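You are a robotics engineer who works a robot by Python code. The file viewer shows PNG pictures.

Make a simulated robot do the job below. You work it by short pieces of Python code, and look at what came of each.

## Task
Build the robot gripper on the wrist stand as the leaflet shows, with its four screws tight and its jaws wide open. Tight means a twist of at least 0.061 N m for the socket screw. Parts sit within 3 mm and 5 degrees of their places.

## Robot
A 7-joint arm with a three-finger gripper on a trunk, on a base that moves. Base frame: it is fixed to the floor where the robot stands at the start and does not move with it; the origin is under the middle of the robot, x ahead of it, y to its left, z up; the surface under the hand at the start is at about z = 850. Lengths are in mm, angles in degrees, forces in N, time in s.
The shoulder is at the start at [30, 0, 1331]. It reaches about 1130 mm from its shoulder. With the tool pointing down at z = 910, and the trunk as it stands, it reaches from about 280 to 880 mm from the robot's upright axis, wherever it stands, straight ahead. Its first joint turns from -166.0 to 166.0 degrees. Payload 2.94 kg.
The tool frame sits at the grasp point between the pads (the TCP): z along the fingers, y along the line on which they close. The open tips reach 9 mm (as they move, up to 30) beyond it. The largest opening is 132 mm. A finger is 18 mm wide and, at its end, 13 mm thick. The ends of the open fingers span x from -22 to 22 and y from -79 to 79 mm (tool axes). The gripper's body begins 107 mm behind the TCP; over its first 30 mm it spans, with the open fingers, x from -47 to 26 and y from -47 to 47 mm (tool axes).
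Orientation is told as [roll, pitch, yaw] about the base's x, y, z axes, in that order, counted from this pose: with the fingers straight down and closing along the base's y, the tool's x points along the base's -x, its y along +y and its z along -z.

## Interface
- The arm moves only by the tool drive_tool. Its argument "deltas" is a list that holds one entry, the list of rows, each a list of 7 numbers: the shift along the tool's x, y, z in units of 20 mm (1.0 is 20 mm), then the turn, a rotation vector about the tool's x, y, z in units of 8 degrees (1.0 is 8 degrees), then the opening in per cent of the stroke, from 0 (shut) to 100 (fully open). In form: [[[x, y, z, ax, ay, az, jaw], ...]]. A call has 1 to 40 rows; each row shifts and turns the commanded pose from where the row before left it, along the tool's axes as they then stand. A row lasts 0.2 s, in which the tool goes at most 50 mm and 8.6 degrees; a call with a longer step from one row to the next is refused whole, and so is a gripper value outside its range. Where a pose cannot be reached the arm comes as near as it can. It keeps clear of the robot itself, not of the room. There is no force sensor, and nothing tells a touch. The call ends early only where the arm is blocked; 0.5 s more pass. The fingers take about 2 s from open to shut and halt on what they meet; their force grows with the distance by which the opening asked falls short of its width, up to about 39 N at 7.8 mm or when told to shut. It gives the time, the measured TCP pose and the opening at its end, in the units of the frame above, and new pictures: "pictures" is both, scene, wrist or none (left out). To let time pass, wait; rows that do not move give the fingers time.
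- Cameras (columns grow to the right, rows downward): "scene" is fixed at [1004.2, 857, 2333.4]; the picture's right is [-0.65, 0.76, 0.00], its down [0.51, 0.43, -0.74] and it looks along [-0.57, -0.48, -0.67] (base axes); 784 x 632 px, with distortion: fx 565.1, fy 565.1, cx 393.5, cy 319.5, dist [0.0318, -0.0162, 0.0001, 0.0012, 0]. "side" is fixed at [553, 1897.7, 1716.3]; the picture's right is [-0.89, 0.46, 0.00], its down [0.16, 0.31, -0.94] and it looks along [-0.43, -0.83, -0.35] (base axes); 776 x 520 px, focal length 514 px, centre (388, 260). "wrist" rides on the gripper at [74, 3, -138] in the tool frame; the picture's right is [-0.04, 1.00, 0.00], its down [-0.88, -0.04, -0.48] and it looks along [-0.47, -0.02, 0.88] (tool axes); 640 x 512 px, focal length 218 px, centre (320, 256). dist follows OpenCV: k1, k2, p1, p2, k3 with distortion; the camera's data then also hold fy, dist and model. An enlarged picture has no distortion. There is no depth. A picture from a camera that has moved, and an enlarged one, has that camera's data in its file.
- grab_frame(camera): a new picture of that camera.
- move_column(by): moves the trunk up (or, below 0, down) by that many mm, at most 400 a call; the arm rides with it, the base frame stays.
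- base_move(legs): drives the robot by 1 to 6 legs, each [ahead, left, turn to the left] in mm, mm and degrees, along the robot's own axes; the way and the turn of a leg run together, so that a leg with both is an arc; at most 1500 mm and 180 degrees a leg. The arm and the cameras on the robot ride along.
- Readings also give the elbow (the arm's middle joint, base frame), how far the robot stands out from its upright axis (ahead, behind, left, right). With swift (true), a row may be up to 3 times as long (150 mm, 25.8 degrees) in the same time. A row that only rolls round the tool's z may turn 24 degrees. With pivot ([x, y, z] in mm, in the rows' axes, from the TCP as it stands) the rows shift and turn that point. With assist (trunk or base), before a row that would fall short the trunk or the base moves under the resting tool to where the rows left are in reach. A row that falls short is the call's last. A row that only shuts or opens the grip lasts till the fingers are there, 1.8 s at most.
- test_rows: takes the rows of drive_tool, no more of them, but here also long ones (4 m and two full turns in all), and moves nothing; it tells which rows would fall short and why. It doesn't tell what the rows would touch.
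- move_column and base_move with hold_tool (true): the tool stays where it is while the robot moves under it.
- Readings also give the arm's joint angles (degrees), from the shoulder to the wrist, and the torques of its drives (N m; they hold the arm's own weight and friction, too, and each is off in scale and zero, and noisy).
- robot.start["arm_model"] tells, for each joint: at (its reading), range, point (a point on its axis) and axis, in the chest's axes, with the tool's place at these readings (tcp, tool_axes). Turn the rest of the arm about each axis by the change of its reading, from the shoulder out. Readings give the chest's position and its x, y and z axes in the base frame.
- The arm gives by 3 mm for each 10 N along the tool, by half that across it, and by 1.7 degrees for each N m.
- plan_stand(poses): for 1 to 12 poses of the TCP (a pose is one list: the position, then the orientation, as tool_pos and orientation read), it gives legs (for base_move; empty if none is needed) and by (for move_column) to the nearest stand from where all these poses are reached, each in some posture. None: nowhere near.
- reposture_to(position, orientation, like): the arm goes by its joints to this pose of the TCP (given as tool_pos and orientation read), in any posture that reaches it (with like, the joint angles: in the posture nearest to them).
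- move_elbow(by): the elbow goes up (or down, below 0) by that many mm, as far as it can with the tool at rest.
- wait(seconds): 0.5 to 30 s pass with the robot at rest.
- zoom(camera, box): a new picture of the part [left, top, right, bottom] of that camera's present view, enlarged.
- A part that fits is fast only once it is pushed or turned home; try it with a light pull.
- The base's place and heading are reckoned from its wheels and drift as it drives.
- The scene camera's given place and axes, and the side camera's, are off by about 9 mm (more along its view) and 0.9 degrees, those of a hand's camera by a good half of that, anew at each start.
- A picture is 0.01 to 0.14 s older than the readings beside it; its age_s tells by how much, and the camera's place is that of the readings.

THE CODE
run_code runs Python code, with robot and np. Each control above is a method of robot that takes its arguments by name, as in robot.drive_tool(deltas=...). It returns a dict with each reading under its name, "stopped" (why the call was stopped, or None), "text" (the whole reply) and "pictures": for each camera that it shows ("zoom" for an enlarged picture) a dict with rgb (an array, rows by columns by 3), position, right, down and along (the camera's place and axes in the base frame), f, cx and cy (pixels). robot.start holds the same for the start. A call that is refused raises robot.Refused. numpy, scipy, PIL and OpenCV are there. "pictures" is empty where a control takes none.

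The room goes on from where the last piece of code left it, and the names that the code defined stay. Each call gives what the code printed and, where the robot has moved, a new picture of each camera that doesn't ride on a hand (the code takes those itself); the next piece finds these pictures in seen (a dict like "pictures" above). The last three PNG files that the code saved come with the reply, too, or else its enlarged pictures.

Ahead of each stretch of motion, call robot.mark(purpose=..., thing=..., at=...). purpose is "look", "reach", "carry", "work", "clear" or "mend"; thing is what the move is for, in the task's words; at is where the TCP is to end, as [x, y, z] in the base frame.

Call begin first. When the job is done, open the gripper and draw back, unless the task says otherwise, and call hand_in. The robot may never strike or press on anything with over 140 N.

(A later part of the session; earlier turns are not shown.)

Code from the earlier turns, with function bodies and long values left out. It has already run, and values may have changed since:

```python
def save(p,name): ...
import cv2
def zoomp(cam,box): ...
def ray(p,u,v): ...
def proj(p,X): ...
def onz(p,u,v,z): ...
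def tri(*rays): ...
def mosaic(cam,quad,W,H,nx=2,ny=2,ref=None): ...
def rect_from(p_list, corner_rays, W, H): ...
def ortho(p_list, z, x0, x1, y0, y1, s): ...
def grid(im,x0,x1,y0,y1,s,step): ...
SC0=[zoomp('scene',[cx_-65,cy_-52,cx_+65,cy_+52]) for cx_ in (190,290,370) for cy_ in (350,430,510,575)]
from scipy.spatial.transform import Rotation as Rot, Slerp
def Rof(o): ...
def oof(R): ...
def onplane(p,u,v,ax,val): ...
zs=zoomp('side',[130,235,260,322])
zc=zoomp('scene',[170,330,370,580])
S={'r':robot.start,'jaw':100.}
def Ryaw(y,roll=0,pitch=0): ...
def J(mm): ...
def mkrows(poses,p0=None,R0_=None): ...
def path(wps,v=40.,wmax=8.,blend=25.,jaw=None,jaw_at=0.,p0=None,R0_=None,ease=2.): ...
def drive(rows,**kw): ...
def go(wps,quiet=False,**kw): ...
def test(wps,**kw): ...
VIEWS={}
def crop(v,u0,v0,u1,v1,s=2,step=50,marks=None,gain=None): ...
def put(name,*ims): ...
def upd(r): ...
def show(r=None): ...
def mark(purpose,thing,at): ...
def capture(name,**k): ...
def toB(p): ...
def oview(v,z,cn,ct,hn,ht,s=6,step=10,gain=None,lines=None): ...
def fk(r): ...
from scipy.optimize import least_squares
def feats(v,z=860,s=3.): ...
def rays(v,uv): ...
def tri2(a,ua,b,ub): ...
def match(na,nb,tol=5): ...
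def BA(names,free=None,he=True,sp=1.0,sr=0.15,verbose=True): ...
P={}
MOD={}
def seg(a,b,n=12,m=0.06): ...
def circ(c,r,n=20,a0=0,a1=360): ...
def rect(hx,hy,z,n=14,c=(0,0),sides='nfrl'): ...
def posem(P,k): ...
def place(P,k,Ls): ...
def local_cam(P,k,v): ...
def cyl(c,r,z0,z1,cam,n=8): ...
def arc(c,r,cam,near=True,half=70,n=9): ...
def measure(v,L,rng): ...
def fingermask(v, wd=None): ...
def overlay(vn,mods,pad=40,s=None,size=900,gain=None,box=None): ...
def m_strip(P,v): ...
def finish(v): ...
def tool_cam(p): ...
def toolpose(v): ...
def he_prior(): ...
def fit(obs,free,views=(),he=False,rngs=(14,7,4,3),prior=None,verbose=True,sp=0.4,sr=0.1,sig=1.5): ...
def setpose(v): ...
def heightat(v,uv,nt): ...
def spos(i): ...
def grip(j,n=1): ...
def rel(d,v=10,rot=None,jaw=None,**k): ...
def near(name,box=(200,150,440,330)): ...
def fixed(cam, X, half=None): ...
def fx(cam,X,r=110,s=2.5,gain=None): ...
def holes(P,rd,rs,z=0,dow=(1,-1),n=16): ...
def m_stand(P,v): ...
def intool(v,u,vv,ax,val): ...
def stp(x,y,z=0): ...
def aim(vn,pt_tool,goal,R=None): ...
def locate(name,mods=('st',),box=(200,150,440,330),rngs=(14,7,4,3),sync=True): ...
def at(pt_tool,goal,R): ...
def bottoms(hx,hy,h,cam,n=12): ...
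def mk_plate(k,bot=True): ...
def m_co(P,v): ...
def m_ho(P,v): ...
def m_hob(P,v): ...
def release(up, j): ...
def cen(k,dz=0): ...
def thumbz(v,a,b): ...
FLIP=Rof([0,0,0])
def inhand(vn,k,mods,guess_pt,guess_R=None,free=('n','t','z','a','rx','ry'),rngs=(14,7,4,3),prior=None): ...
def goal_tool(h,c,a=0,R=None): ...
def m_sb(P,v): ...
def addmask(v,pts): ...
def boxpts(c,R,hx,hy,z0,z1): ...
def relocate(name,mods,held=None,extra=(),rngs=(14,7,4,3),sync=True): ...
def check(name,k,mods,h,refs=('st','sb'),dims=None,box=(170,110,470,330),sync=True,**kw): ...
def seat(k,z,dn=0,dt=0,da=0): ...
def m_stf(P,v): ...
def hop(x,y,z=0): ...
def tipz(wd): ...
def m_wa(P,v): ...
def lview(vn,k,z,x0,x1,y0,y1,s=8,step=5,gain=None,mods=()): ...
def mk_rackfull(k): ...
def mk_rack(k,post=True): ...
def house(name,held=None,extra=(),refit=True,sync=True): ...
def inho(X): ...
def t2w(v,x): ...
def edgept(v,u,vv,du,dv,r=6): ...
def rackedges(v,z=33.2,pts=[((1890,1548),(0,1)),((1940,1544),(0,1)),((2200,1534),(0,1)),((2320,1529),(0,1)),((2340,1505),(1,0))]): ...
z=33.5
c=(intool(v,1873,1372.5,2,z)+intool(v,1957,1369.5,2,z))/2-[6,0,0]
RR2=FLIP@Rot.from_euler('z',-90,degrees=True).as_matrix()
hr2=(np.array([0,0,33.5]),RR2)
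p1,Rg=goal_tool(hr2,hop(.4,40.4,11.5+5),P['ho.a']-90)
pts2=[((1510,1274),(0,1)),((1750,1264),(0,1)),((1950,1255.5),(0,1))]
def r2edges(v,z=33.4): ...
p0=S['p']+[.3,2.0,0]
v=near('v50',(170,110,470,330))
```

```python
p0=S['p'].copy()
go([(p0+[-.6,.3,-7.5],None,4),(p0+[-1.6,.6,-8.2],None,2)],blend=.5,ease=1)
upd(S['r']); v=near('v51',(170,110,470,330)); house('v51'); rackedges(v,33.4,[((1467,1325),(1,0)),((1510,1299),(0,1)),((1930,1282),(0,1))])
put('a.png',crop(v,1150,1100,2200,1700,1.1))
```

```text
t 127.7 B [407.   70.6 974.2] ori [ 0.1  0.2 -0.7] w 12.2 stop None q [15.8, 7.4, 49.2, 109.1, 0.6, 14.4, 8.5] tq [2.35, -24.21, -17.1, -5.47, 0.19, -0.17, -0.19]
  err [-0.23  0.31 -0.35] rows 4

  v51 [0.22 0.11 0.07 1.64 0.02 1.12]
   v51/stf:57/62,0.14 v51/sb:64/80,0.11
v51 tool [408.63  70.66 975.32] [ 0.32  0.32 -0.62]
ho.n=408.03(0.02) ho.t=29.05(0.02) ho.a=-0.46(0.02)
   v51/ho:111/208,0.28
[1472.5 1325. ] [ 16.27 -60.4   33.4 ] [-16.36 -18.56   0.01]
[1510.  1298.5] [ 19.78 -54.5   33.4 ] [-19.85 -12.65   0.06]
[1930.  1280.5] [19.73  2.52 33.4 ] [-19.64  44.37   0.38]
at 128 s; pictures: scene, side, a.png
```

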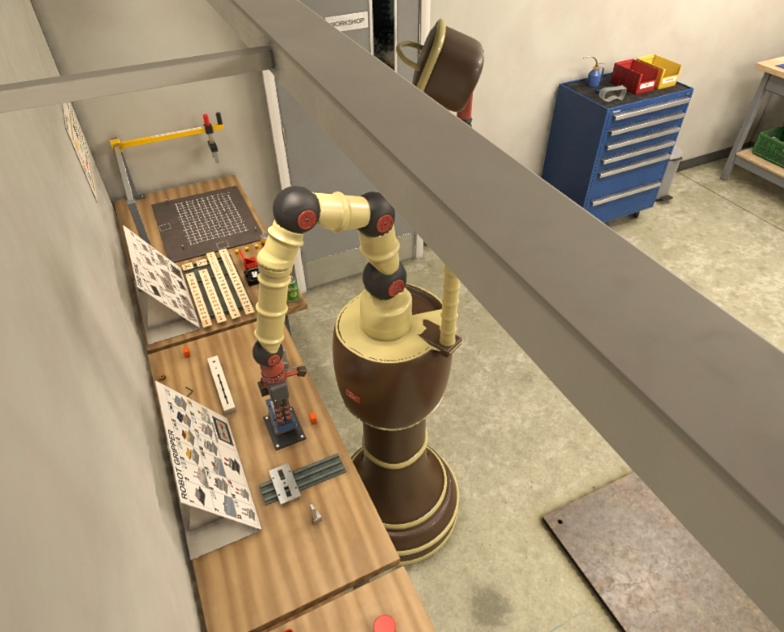

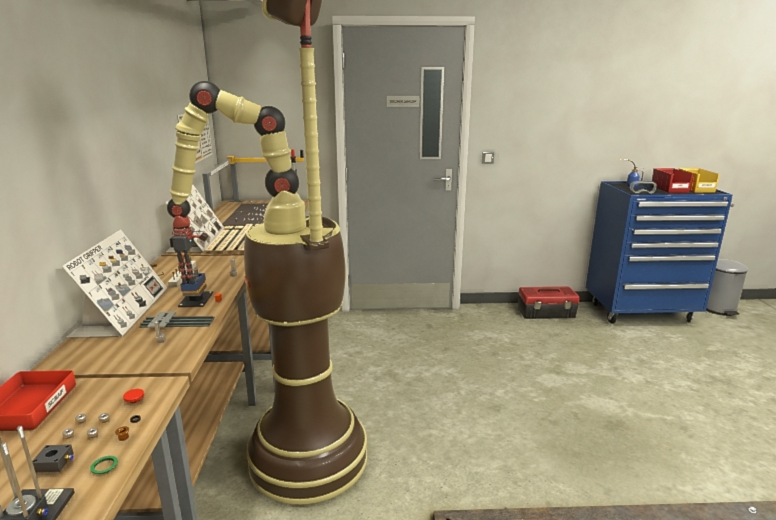

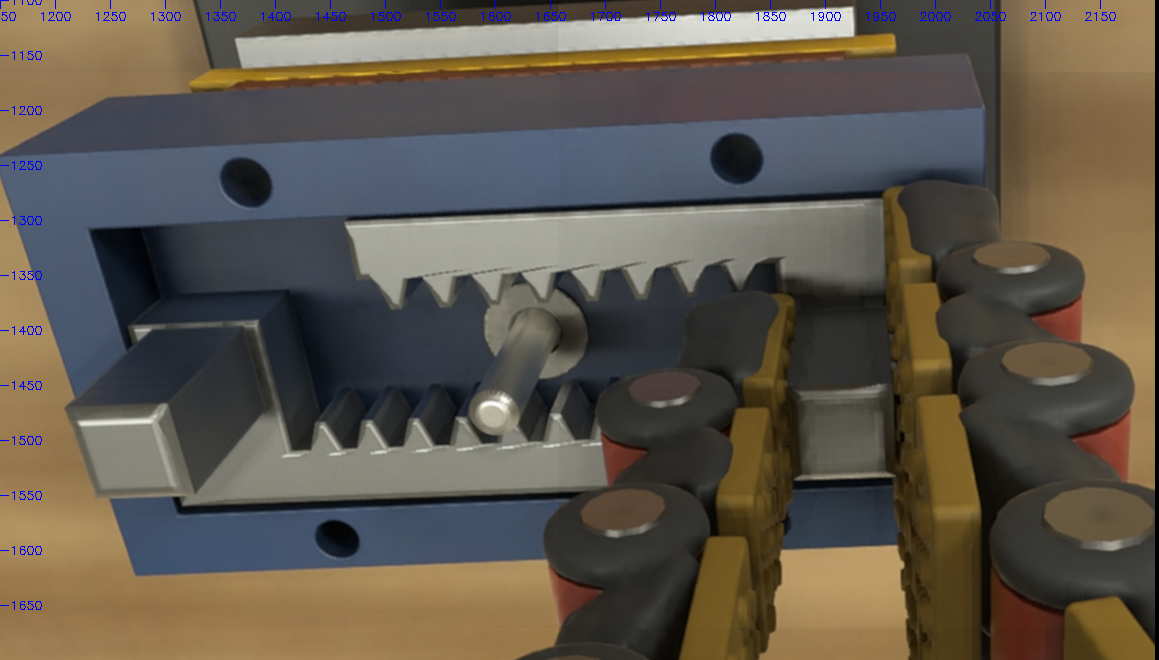

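```python
drive(mkrows([(S['p']+[-.7,-.1,-.7],S['R'],0)])); show()
mark('clear','second rack',S['p']+[0,0,35])
release(0,J(26))
put('a.png',oview(VIEWS['v0'],857,720,-368,25,25,12,10,gain=.7),oview([toB(z) for z in SC0],857,712,-368,25,25,12,10,gain=.7),oview(VIEWS['v5'],857,720,-368,25,25,12,10,gain=.7))
v=VIEWS['v2']; print('table far edge',onz(v,1900,2063,848),onz(v,1100,2075,848))
put('b.png',fx('scene',[720,-368,857],r=300,s=1.4),fx('side',[720,-368,900],r=250,s=1.6))
```

```text
t 128.1 B [407.   70.6 974.1] ori [-0.   0.4 -0.7] w 12.2 stop None q [15.8, 7.4, 49.2, 109.0, 0.6, 14.4, 8.6] tq [2.27, -22.59, -16.51, -5.32, 0.04, -0.15, -0.12]
t 129.0 B [405.8  70.4 973.7] ori [ 0.4  0.1 -0.7] w 25.9 stop None q [16.1, 7.3, 49.4, 109.2, 2.2, 14.0, 6.8] tq [2.78, -24.33, -17.24, -5.57, 0.11, -0.28, -0.15]
table far edge [ 751.56 -286.47  848.  ] [ 749.17 -492.34  848.  ]
at 129 s; pictures: scene, side, a.png, b.png
```

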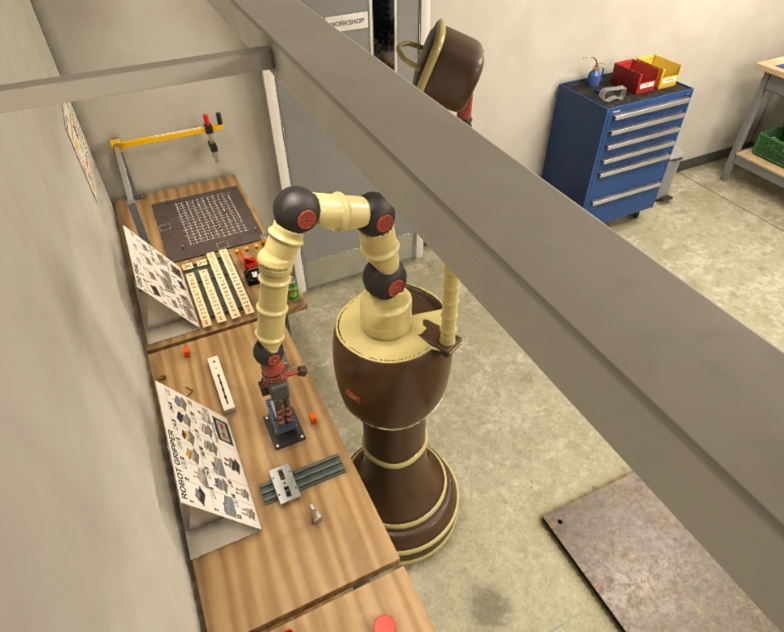

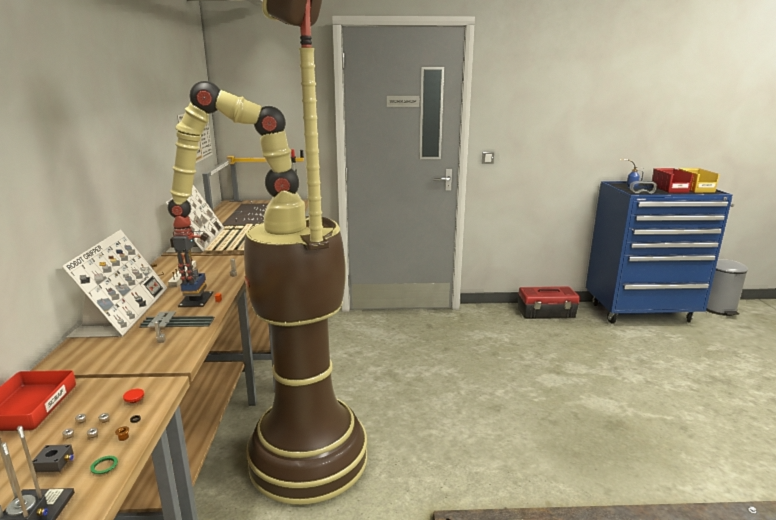

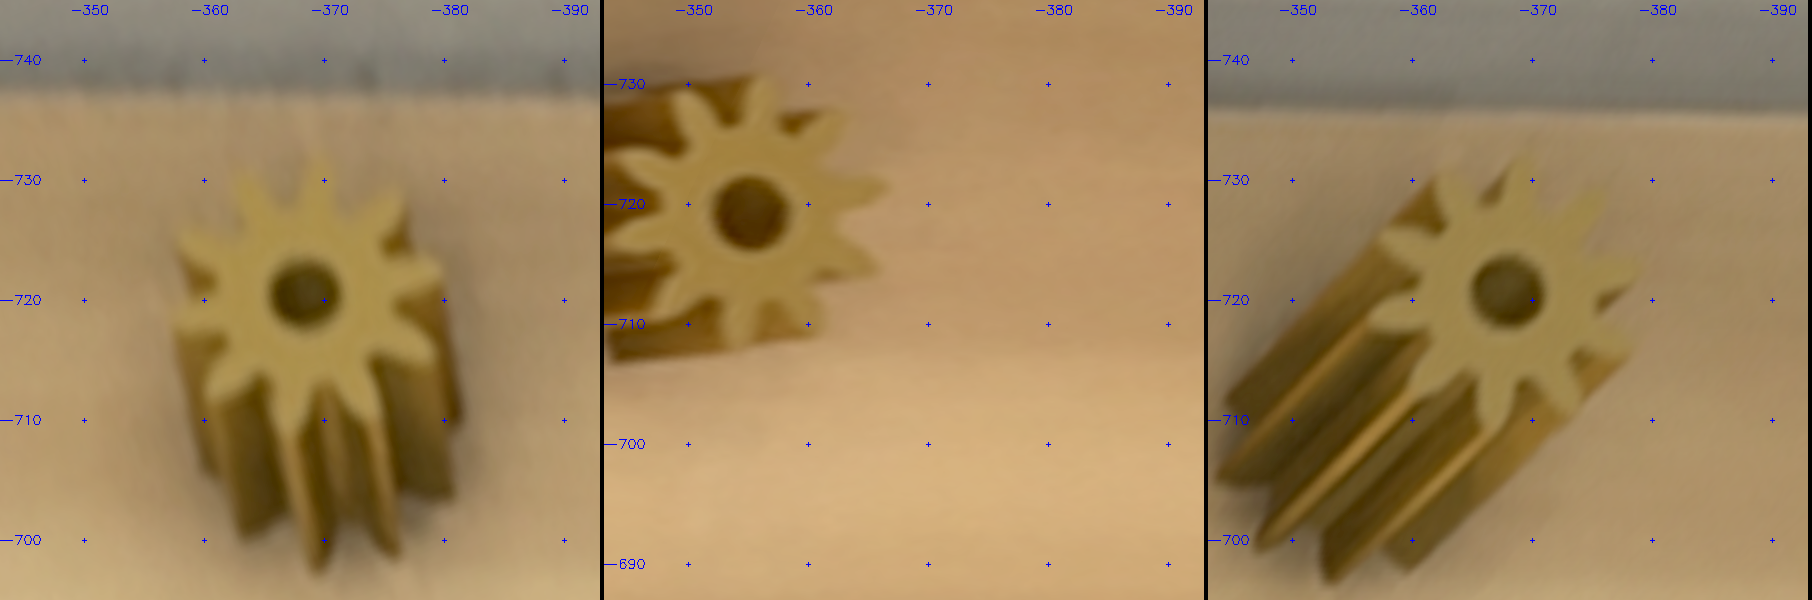

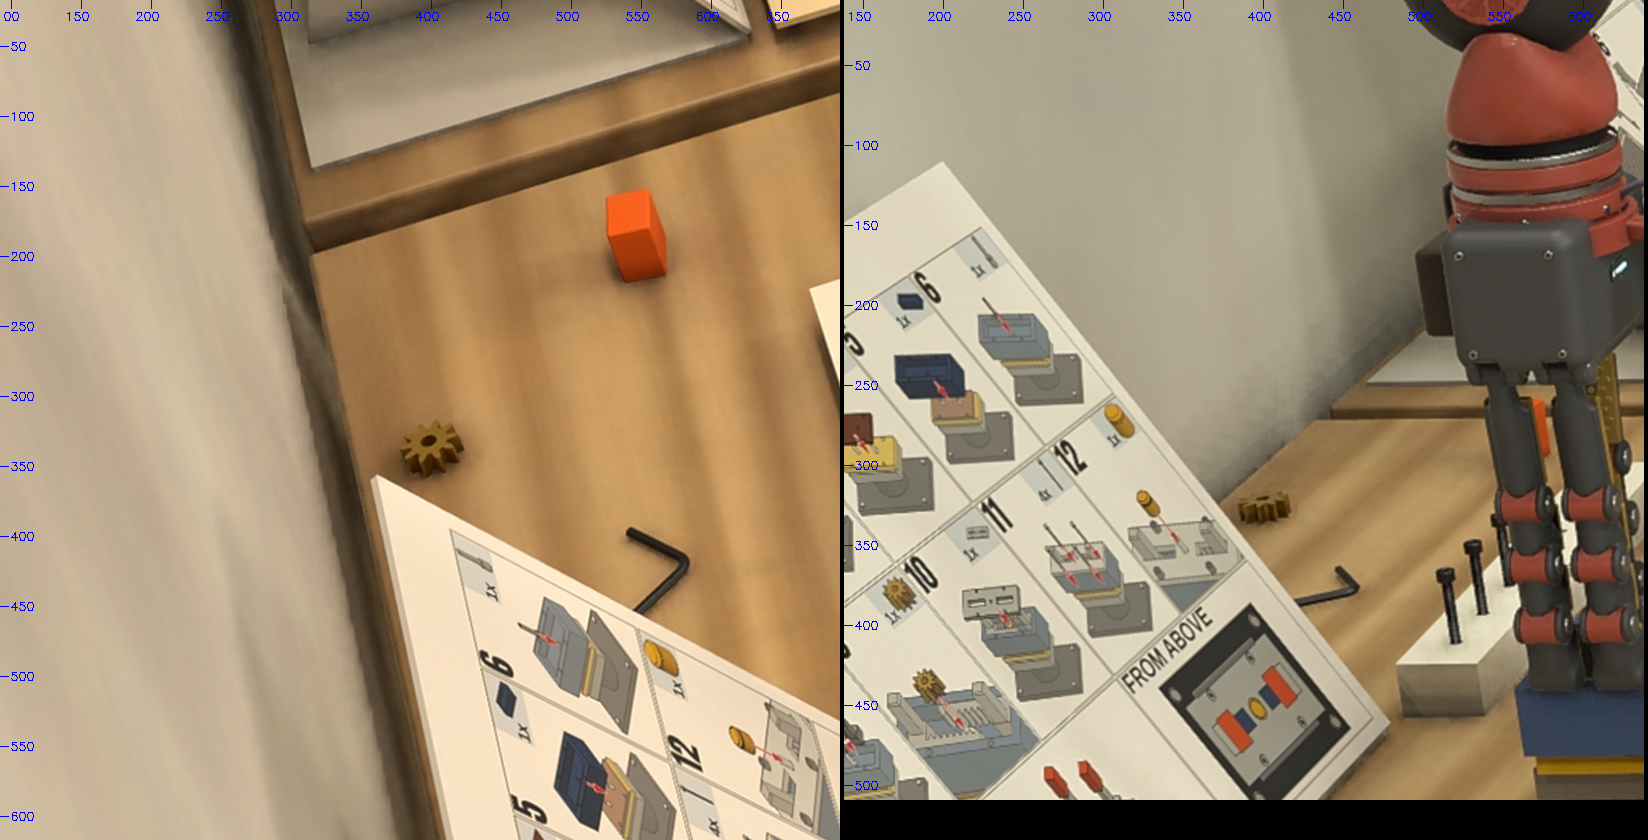

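```python
def wallview(v,n,t0,t1,z0,z1,s=2):
    tt,zz=np.meshgrid(np.arange(t1,t0,-1/s),np.arange(z1,z0,-1/s)); X=np.stack([np.full(tt.shape,float(n)),tt,zz],-1)
    q=proj(v,X).astype(np.float32); return cv2.remap(v['rgb'].astype(np.uint8),q[...,0],q[...,1],cv2.INTER_LINEAR)
a=zoomp('scene',[40,90,140,210]); b=zoomp('side',[160,100,235,175])
put('a.png',crop(a,0,0,784,636,1),crop(b,0,0,776,520,1))
put('b.png',*[cv2.normalize(wallview(VIEWS[n],775,-650,-250,780,1050,1.3),None,0,255,cv2.NORM_MINMAX) for n in ('v0','v1','v2')])
```

```text
at 129 s; pictures: a.png, b.png
```

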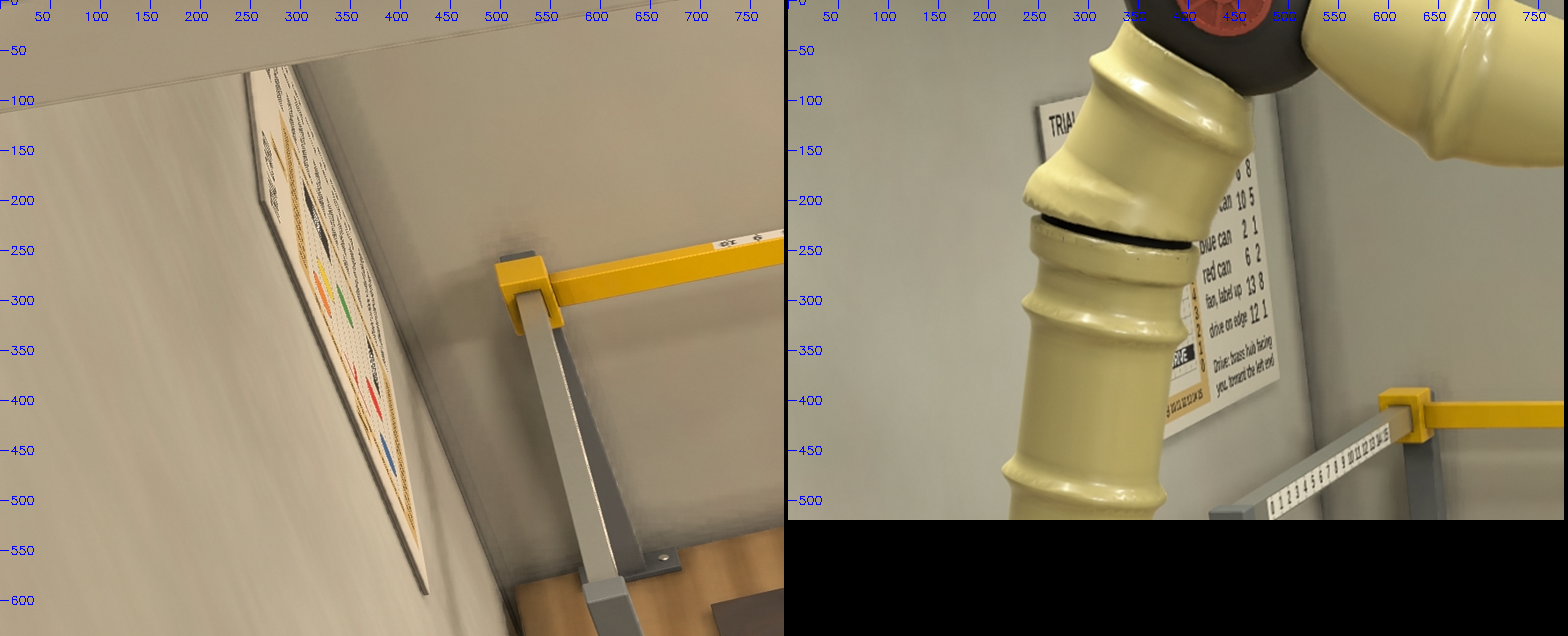

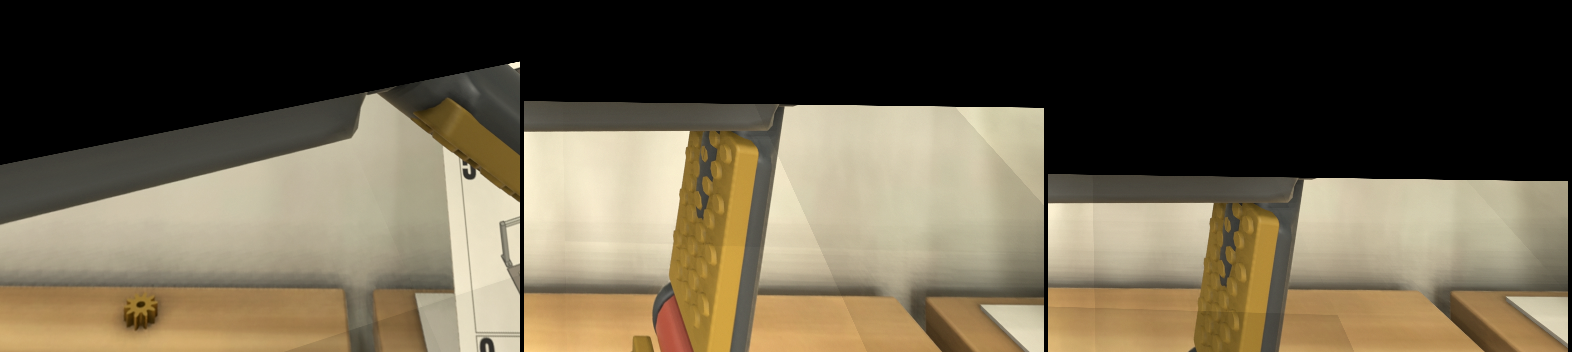

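```python
def calib(p,pts):
    q0=toB(p); R0_=np.array([q0['right'],q0['down'],q0['along']]).T
    def mk(x,pp):
        q=toB(pp); R=Rot.from_rotvec(x[:3],degrees=True).as_matrix()
        for a in ('right','down','along'): q[a]=R@q[a]
        q['position']=q['position']+x[3:]; return q
    X=np.array([a for a,b in pts],float);U=np.array([b for a,b in pts],float)
    f=lambda x:np.r_[((proj(mk(x,p),X)-U)/1.5).ravel(),x[:3]/.9,x[3:]/10]
    x=least_squares(f,np.zeros(6)).x; print(x,np.abs(f(x)[:-6]*1.5).max())
    return lambda pp:mk(x,pp)
kp=[((543.6,-342.3,901.3),(244,68),(355,133)),((544.2,-272.2,892.5),(256,105),(327,173)),(stp(33.8,-45),(387,208),(357,293)),(stp(-33.8,-45),(435,193),(457,292)),(stp(-33.8,45),(462,246),(420,344)),(stp(33.8,45),(412,262),(314,345)),((720.5,-368.3,857),(117,118),(145,177))]
R_,c_=posem(P,'co')
calS=calib(zc,[(k[0],k[1]) for k in kp]+[(c_+R_@[30,60,0],(421,443)),(c_+R_@[-30,60,0],(470,427)),((627,396,859.4),(333,582))])
calD=calib(zs,[(k[0],k[2]) for k in kp]+[(c_+R_@[-30,-60,0],(275,458)),(c_+R_@[30,-60,0],(177,458))])
print(tri(ray(calS(a),259,203),ray(calD(b),249,106)))
print(tri(ray(calS(a),427,594),ray(calD(robot.start['pictures']['side']),183.5,168)))
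```

```text
[ -0.04  -0.28  -0.5    9.92 -12.6   -2.99] 4.5064509494811205
[-0.42  0.21  0.16  2.87 -4.98 -8.46] 2.5716433961915754
(array([  766.35, -1074.37,  1482.58]), [np.float64(2.2074441803693245), np.float64(2.2074441803696256)])
(array([  760.82, -1050.38,  1194.45]), [np.float64(0.5805580403660416), np.float64(0.5805580403660406)])
at 129 s; pictures: none, as the robot has not moved
```

```python
P.update({'pi.n':720.5,'pi.t':-368.3,'pi.z':857.2,'pi.a':-6.5})
Rg=Ryaw(11.5,0,-5); pre=at([0,0,62],cen('pi'),Rg)+[-6,0,0]
mark('reach','pinion',pre)
go([(S['p']+[0,0,32],None,20),(np.array([415,30,1030.]),None,25)],blend=15,jaw=J(36),jaw_at=.7)
upd(S['r']); v=near('v52',(170,110,470,330)); house('v52')
go([(np.array([560,-260,1010.]),Ryaw(8,0,-3)),(pre+[-15,10,35],Rg),(pre,Rg,18)],blend=40)
upd(S['r']); v=capture('v53',box=(100,0,640,330))
put('a.png',lview('v52','ho',-.5,-32,32,-62,62,9,10))
put('b.png',oview(v,857.2,720.5,-368.3,20,20,14,5,gain=.8),fx('scene',[730,-368,1000],r=300,s=1.0))
```

```text
t 130.5 B [ 415.    29.7 1030.6] ori [ 0.4  0.2 -0.6] w 36.2 stop None q [22.2, 1.7, 45.1, 112.1, 1.3, 21.1, 1.6] tq [2.11, -21.57, -17.54, -7.52, 0.04, -0.14, -0.16]
  err [ 0.04 -0.27  0.6 ] rows 6

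  v52 [ 0.08  0.14 -0.03  1.96  1.51  0.01]
   v52/stf:53/62,0.12 v52/sb:58/80,0.21
v52 tool [ 417.     31.24 1030.61] [ 0.48  0.34 -0.63]
ho.n=408.13(0.02) ho.t=29.30(0.02) ho.a=-0.48(0.03)
   v52/ho:119/208,0.42
t 134.7 B [ 706.9 -373.3  920.5] ori [-0.2 -5.  11.3] w 36.2 stop None q [55.0, 58.9, 23.4, 49.0, 4.6, 44.7, -45.1] tq [2.42, -44.96, -24.51, -12.5, 0.15, -0.38, -0.12]
  err [-2.27 -3.88  1.54] rows 17
at 135 s; pictures: scene, side, a.png, b.png
```

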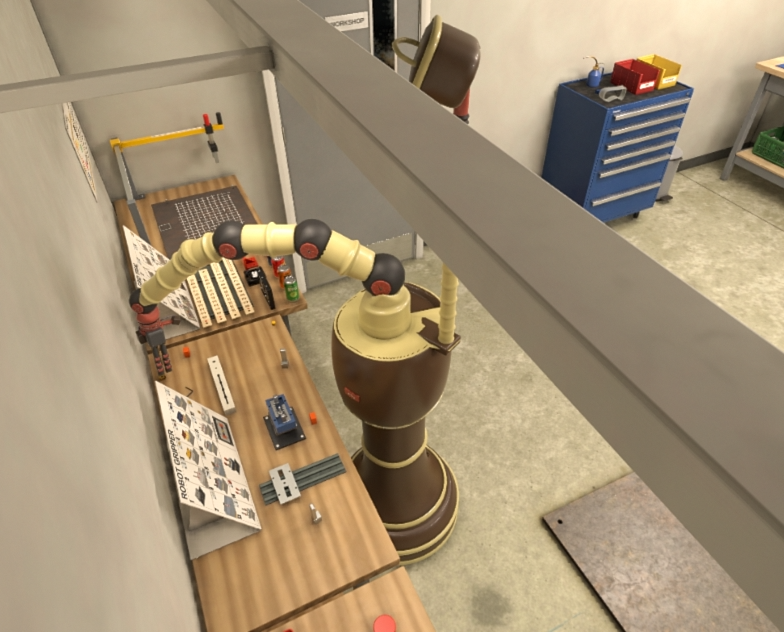

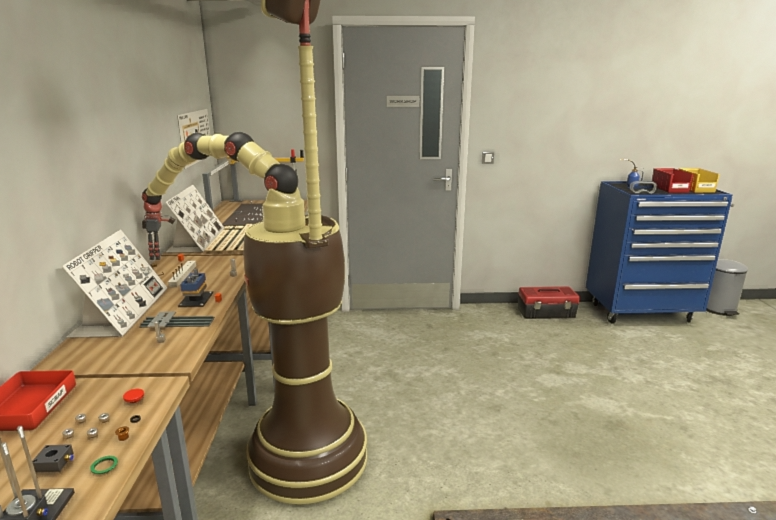

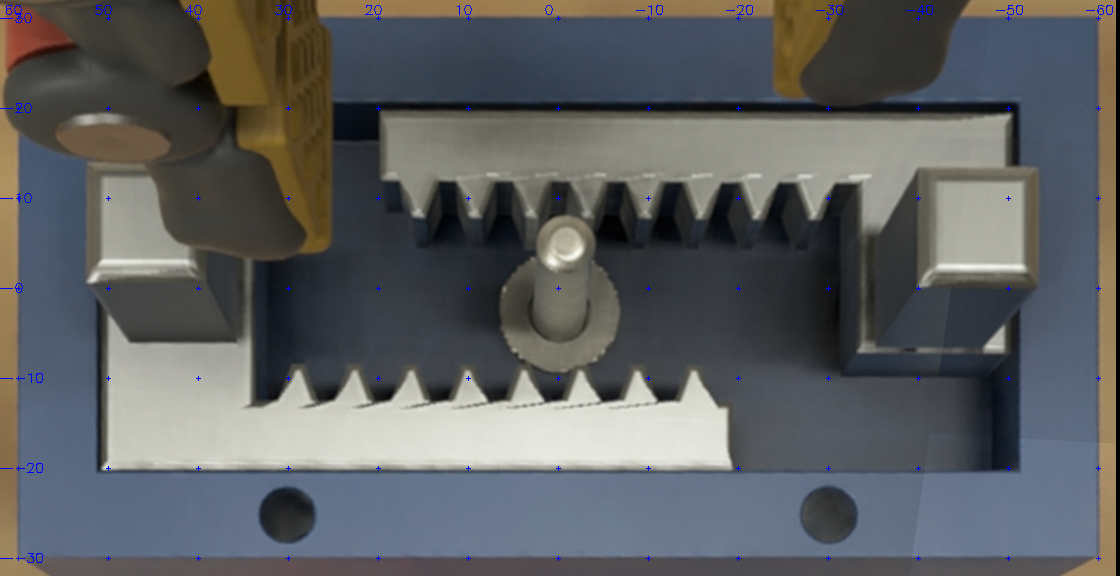

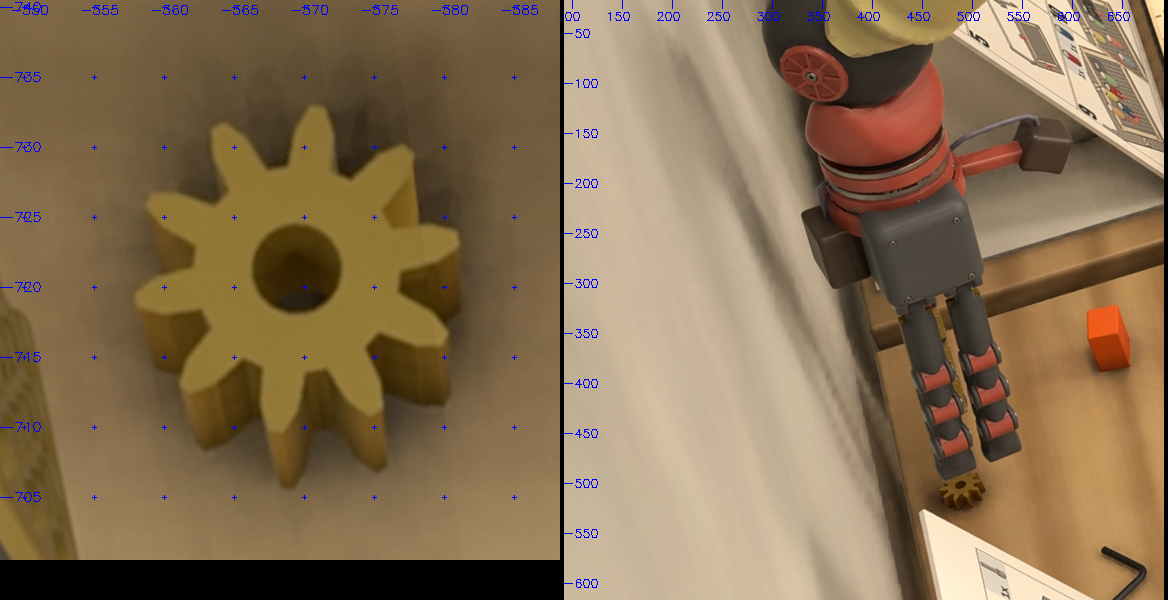

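```python
P.update({'pi.R':11.65,'pi.r':3.2,'pi.w0':1.6,'pi.w1':1.35,'pi.w2':.6,'pi.h':9.3})
def m_pi(P,v):
    Ls=[circ([0,0,0],P['pi.r'],20)]
    for k in range(10):
        Rk=Rot.from_euler('z',36*k,degrees=True).as_matrix()
        for s in (1,-1):
            Ls.append(np.array([[8,s*P['pi.w0'],0],[9.5,s*P['pi.w1'],0],[11,s*P['pi.w2'],0]])@Rk.T)
        Ls.append(np.array([[P['pi.R'],-.25,0],[P['pi.R'],.25,0]])@Rk.T)
    return place(P,'pi',Ls)
MOD['pi']=m_pi
v=VIEWS['v53']; v['gmin']=3; fingermask(v)
fit([('v53','strip')],[],views=['v53'],sp=1.5,sr=.15,sig=.7,rngs=(20,10,5,3))
x=onz(v,*proj(v,[721.3,-369.4,857.2]),857.2); print(toolpose(v)[0])
P['pi.n']+=.8+v['corr'][3];P['pi.t']+=-1.1+v['corr'][4]
fit([('v53','pi')],['pi.n','pi.t','pi.a','pi.R','pi.r','pi.w0','pi.w1','pi.w2'],sig=.7,rngs=(6,4,3))
VIEWS['v0']['gmin']=VIEWS['v5']['gmin']=3
fit([(n,'pi') for n in ('v53','v0','v5')],['pi.n','pi.t','pi.z','pi.a','pi.R','pi.r','pi.w0','pi.w1','pi.w2'],sig=.7,rngs=(4,3))
S['p'],S['R']=toolpose(v)
a_=onz(v,*proj(v,[705.7+v['corr'][3],-368.9+v['corr'][4],857.2]),857.2)
R_,c_=posem(P,'pi'); tipxy=(c_+R_@[-P['pi.R'],0,0])[:2]; print('bottom',heightat(v,proj(v,a_),tipxy))
put('a.png',overlay('v53',['pi'],size=600))
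```

```text
v53 [ 0.01  0.    0.03  0.21 -0.   -0.01]
   v53/strip:20/108,0.14
[ 707.15 -373.26  920.49]
pi.n=721.51(0.02) pi.t=-369.46(0.02) pi.a=-7.16(0.11) pi.R=11.71(0.03) pi.r=3.19(0.03) pi.w0=1.50(0.03) pi.w1=1.40(0.03) pi.w2=0.89(0.03)
   v53/pi:99/100,0.08
pi.n=722.10(0.03) pi.t=-369.36(0.02) pi.z=856.04(0.03) pi.a=-7.15(0.10) pi.R=11.77(0.03) pi.r=3.18(0.03) pi.w0=1.52(0.03) pi.w1=1.41(0.03) pi.w2=0.92(0.03)
   v53/pi:99/100,0.09 v0/pi:45/100,1.26 v5/pi:96/100,0.27
bottom [ 710.45 -368.06  846.72]
at 135 s; pictures: a.png
```

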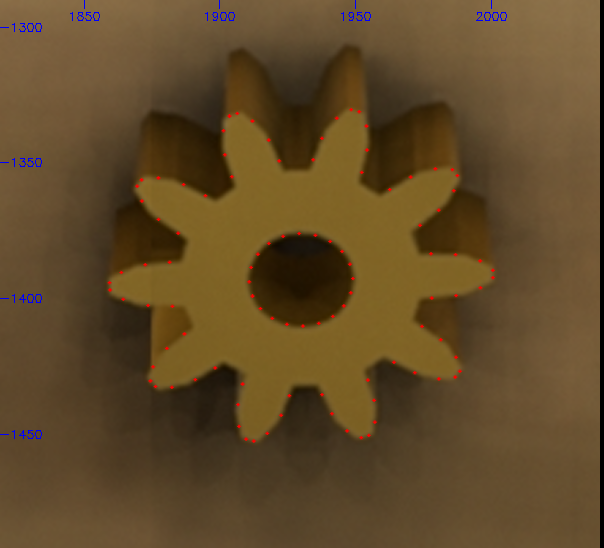

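```python
P.update({'pi.z':856.8,'pi.n':721.7,'pi.t':-369.43,'pi.R':11.73})
Rg=Ryaw(P['pi.a']+18,0,-5); tgt=at([0,.9,26.8],cen('pi'),Rg)
mark('reach','pinion',tgt)
go([(tgt+[0,0,12],Rg,12),(tgt,Rg,7)],blend=6,jaw=J(31))
upd(S['r']); v=near('v54',(280,200,360,280)); v['gmin']=3; v['mask']*=0
fit([('v54','pi')],[],views=['v54'],sp=1.5,sr=.1,sig=.7,rngs=(12,7,4,3))
S['p'],S['R']=toolpose(v); print('pinion in tool',S['R'].T@(cen('pi')-S['p']),oof(S['R']))
put('a.png',overlay('v54',['pi'],size=600,pad=70),fx('side',cen('pi'),r=50,s=6))
```

```text
t 136.5 B [ 718.4 -368.6  882.7] ori [-0.2 -5.1 10.7] w 31.2 stop None q [54.3, 64.5, 22.0, 45.0, 4.5, 44.3, -43.8] tq [2.6, -46.77, -24.26, -12.33, 0.19, -0.42, -0.18]
  err [-1.14  2.14 -0.8 ] rows 7

  v54 [-0.01 -0.01  0.06  1.01 -0.68  0.05]
   v54/pi:99/100,0.16
pinion in tool [ 0.13 -0.47 26.05] [-0.21 -5.1  10.76]
at 136 s; pictures: scene, side, a.png
```

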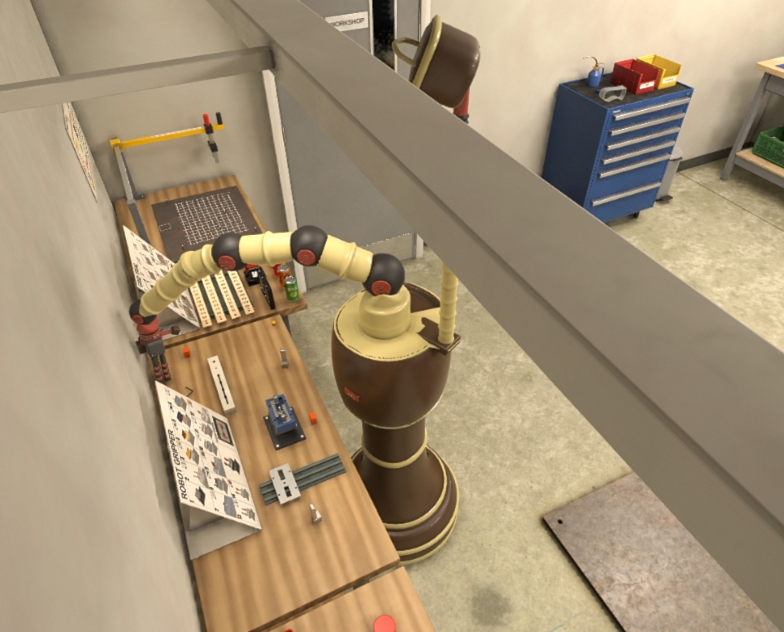

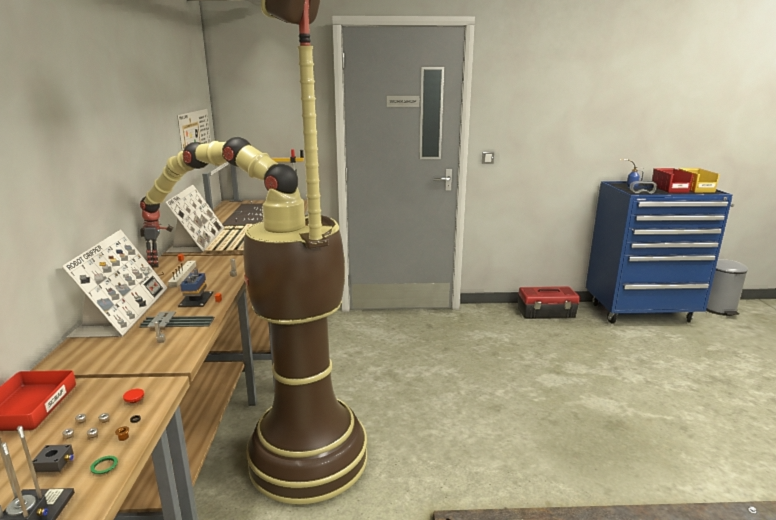

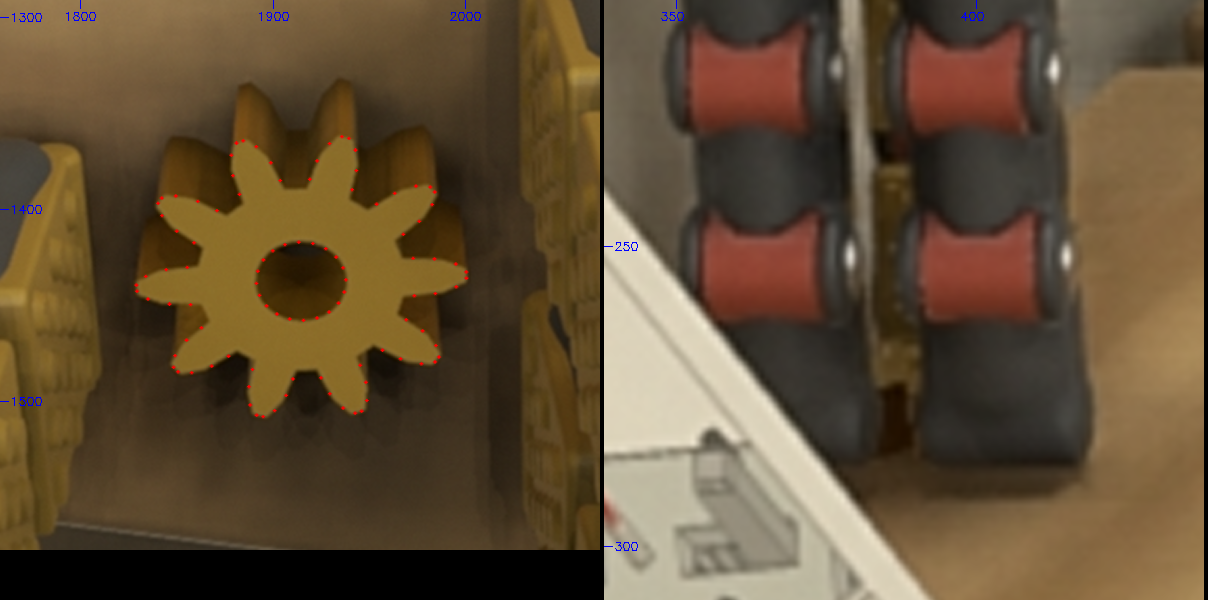

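```python
drive([[0,-1.2/20,-.5/20,0,0,0,J(26)],[0,0,0,0,0,0,J(15)]]); show()
upd(S['r']); v=near('v55',(280,200,360,280)); v['gmin']=3; v['mask']*=0
RP=(S['R'].T@Rot.from_euler('z',P['pi.a'],degrees=True).as_matrix())
hp=inhand('v55','pi',['pi'],[.1,.9,26.5],RP,prior={'z':1,'rx':1,'ry':1},rngs=(10,6,4,3))
put('a.png',overlay('v55',['pi'],size=600,pad=70))
```

```text
t 137.9 B [ 719.7 -370.4  883.3] ori [ 0.3 -5.1 10.7] w 21.9 stop None q [54.5, 64.9, 21.7, 44.5, 5.1, 45.0, -44.4] tq [2.48, -45.44, -24.31, -12.73, 0.18, -0.34, -0.15]
pi.n=721.83(0.25) pi.t=-368.96(0.04) pi.z=856.58(0.45) pi.a=-7.26(0.13) pi.rx=-0.27(0.35) pi.ry=0.13(0.35)
   v55/pi:92/100,0.18
in hand [ 0.    0.83 26.83] [ -2.13   4.89 -18.06]
at 138 s; pictures: scene, side, a.png
```

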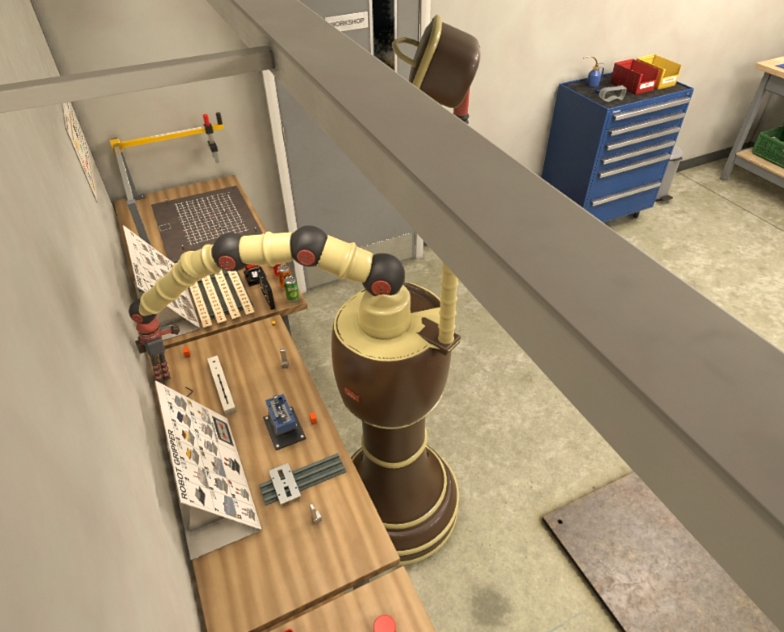

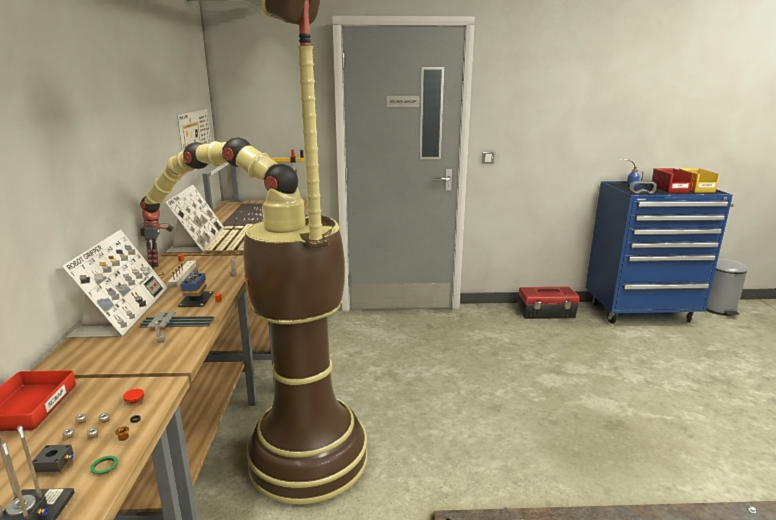

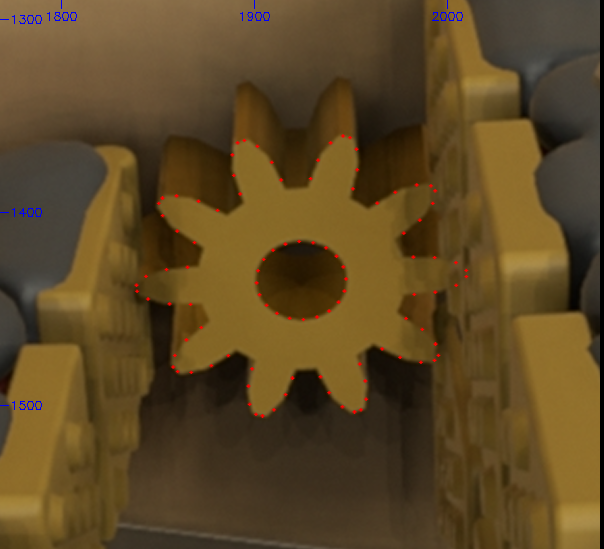

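```python
p1,Rg=goal_tool(hp,np.r_[hop(0,-.2)[:2],956.9+9.3+4],-2.5)
print(oof(Rg))
mark('carry','pinion',p1)
go([(S['p']+[-3,0,18],None,10),(S['p']+[-45,25,130],None,32),(p1+[0,0,42],Rg),(p1,None,12)],blend=28)
upd(S['r']); v=near('v56',(170,110,470,330)); house('v56'); v['gmin']=3
hp=inhand('v56','pi',['pi'],hp[0],hp[1],prior={'z':.5,'rx':1,'ry':1},rngs=(8,5,3))
R_,c_=posem(P,'pi'); print('top',inho(c_),'bottom',inho(c_+R_@[0,0,-9.3]))
put('a.png',crop(v,1650,1200,2200,1600,1.6,marks=proj(v,hop(0,0,15.2))),fx('side',hop(0,0,15),r=50,s=6))
```

```text
[ 0.52 -5.3  15.44]
t 143.4 B [403.4  27.  994.8] ori [ 0.4 -5.2 15.4] w 21.9 stop None q [23.4, 1.9, 51.0, 113.1, 11.1, 9.1, -25.4] tq [2.88, -21.48, -16.91, -6.42, 0.09, -0.35, -0.16]
  err [-2.6  -0.39 -2.11] rows 23

  v56 [0.11 0.18 0.06 1.14 0.79 0.83]
   v56/stf:56/62,0.12 v56/sb:65/80,0.11
v56 tool [404.57  27.8  995.63] [ 0.55 -5.05 15.45]
ho.n=408.04(0.02) ho.t=29.17(0.02) ho.a=-0.49(0.03)
   v56/ho:102/208,0.25
pi.n=406.69(0.18) pi.t=29.53(0.05) pi.z=968.58(0.33) pi.a=-2.38(0.14) pi.rx=0.13(0.37) pi.ry=0.64(0.32)
   v56/pi:94/100,0.26
in hand [-0.11  0.84 27.18] [ -1.96   5.28 -17.96]
top [-1.36  0.35 26.91] bottom [-1.46  0.37 17.61]
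at 143 s; pictures: scene, side, a.png
```

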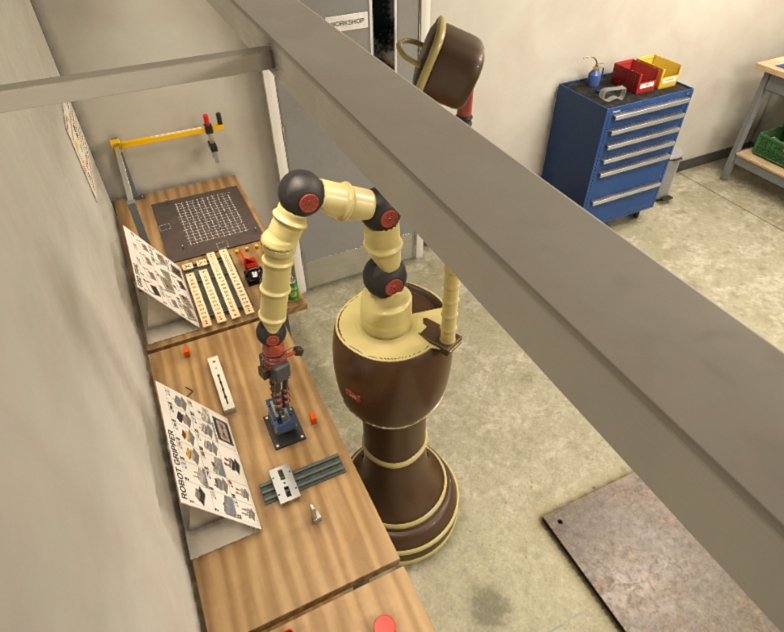

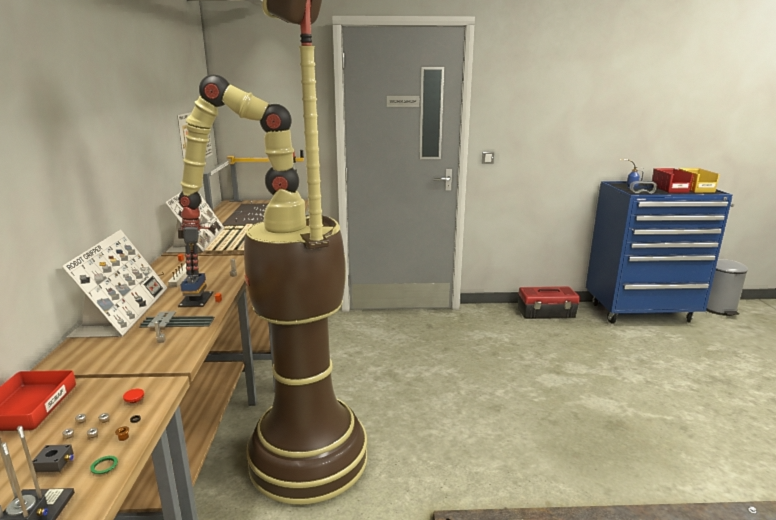

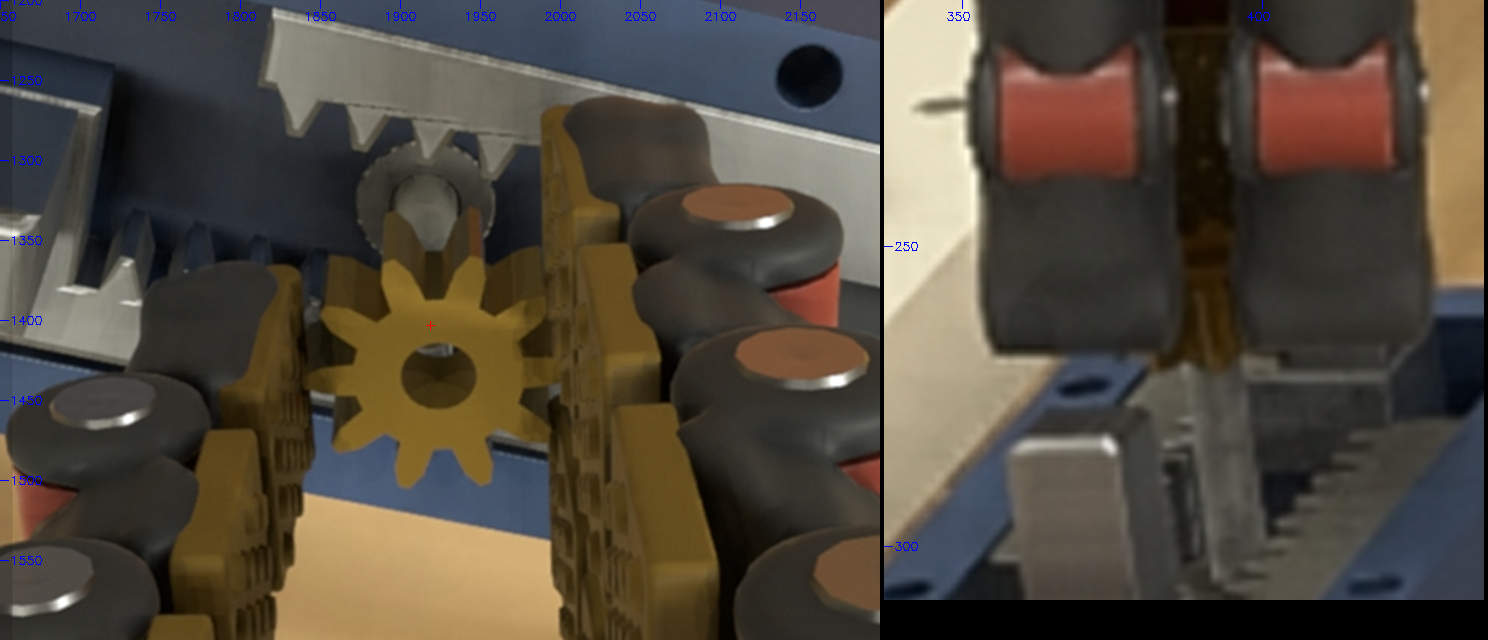

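```python
p0=S['p']+[1.65,-.9,0]
go([(p0+[0,0,-.5],None,2),(p0+[0,0,-8],None,3)],blend=.5,ease=1)
upd(S['r']); v=near('v57',(170,110,470,330)); house('v57'); v['gmin']=3
hp=inhand('v57','pi',['pi'],hp[0],hp[1],prior={'z':.5,'rx':1,'ry':1},rngs=(8,5,3))
R_,c_=posem(P,'pi'); print('top',inho(c_),'bottom',inho(c_+R_@[0,0,-9.3]))
put('a.png',crop(v,1650,1200,2200,1600,1.5),fx('side',hop(0,0,15),r=50,s=6))
```

```text
t 144.7 B [406.2  26.4 986.5] ori [ 0.4 -5.2 15.4] w 21.9 stop None q [23.6, 2.8, 52.0, 111.9, 11.9, 8.5, -26.4] tq [2.56, -22.8, -17.3, -6.11, 0.1, -0.45, -0.16]
  err [ 0.   -0.5  -1.13] rows 5

  v57 [0.12 0.21 0.01 0.75 0.   0.58]
   v57/stf:55/62,0.10 v57/sb:63/80,0.14
v57 tool [406.97  26.41 987.08] [ 0.58 -5.03 15.4 ]
ho.n=408.03(0.02) ho.t=29.16(0.02) ho.a=-0.50(0.03)
   v57/ho:106/208,0.32
pi.n=409.11(0.17) pi.t=28.14(0.04) pi.z=959.96(0.32) pi.a=-2.43(0.13) pi.rx=0.16(0.34) pi.ry=0.47(0.31)
   v57/pi:96/100,0.20
in hand [-0.14  0.83 27.24] [ -1.93   5.08 -17.95]
top [ 1.09 -1.01 18.29] bottom [ 1.01 -0.98  8.99]
at 145 s; pictures: scene, side, a.png
```

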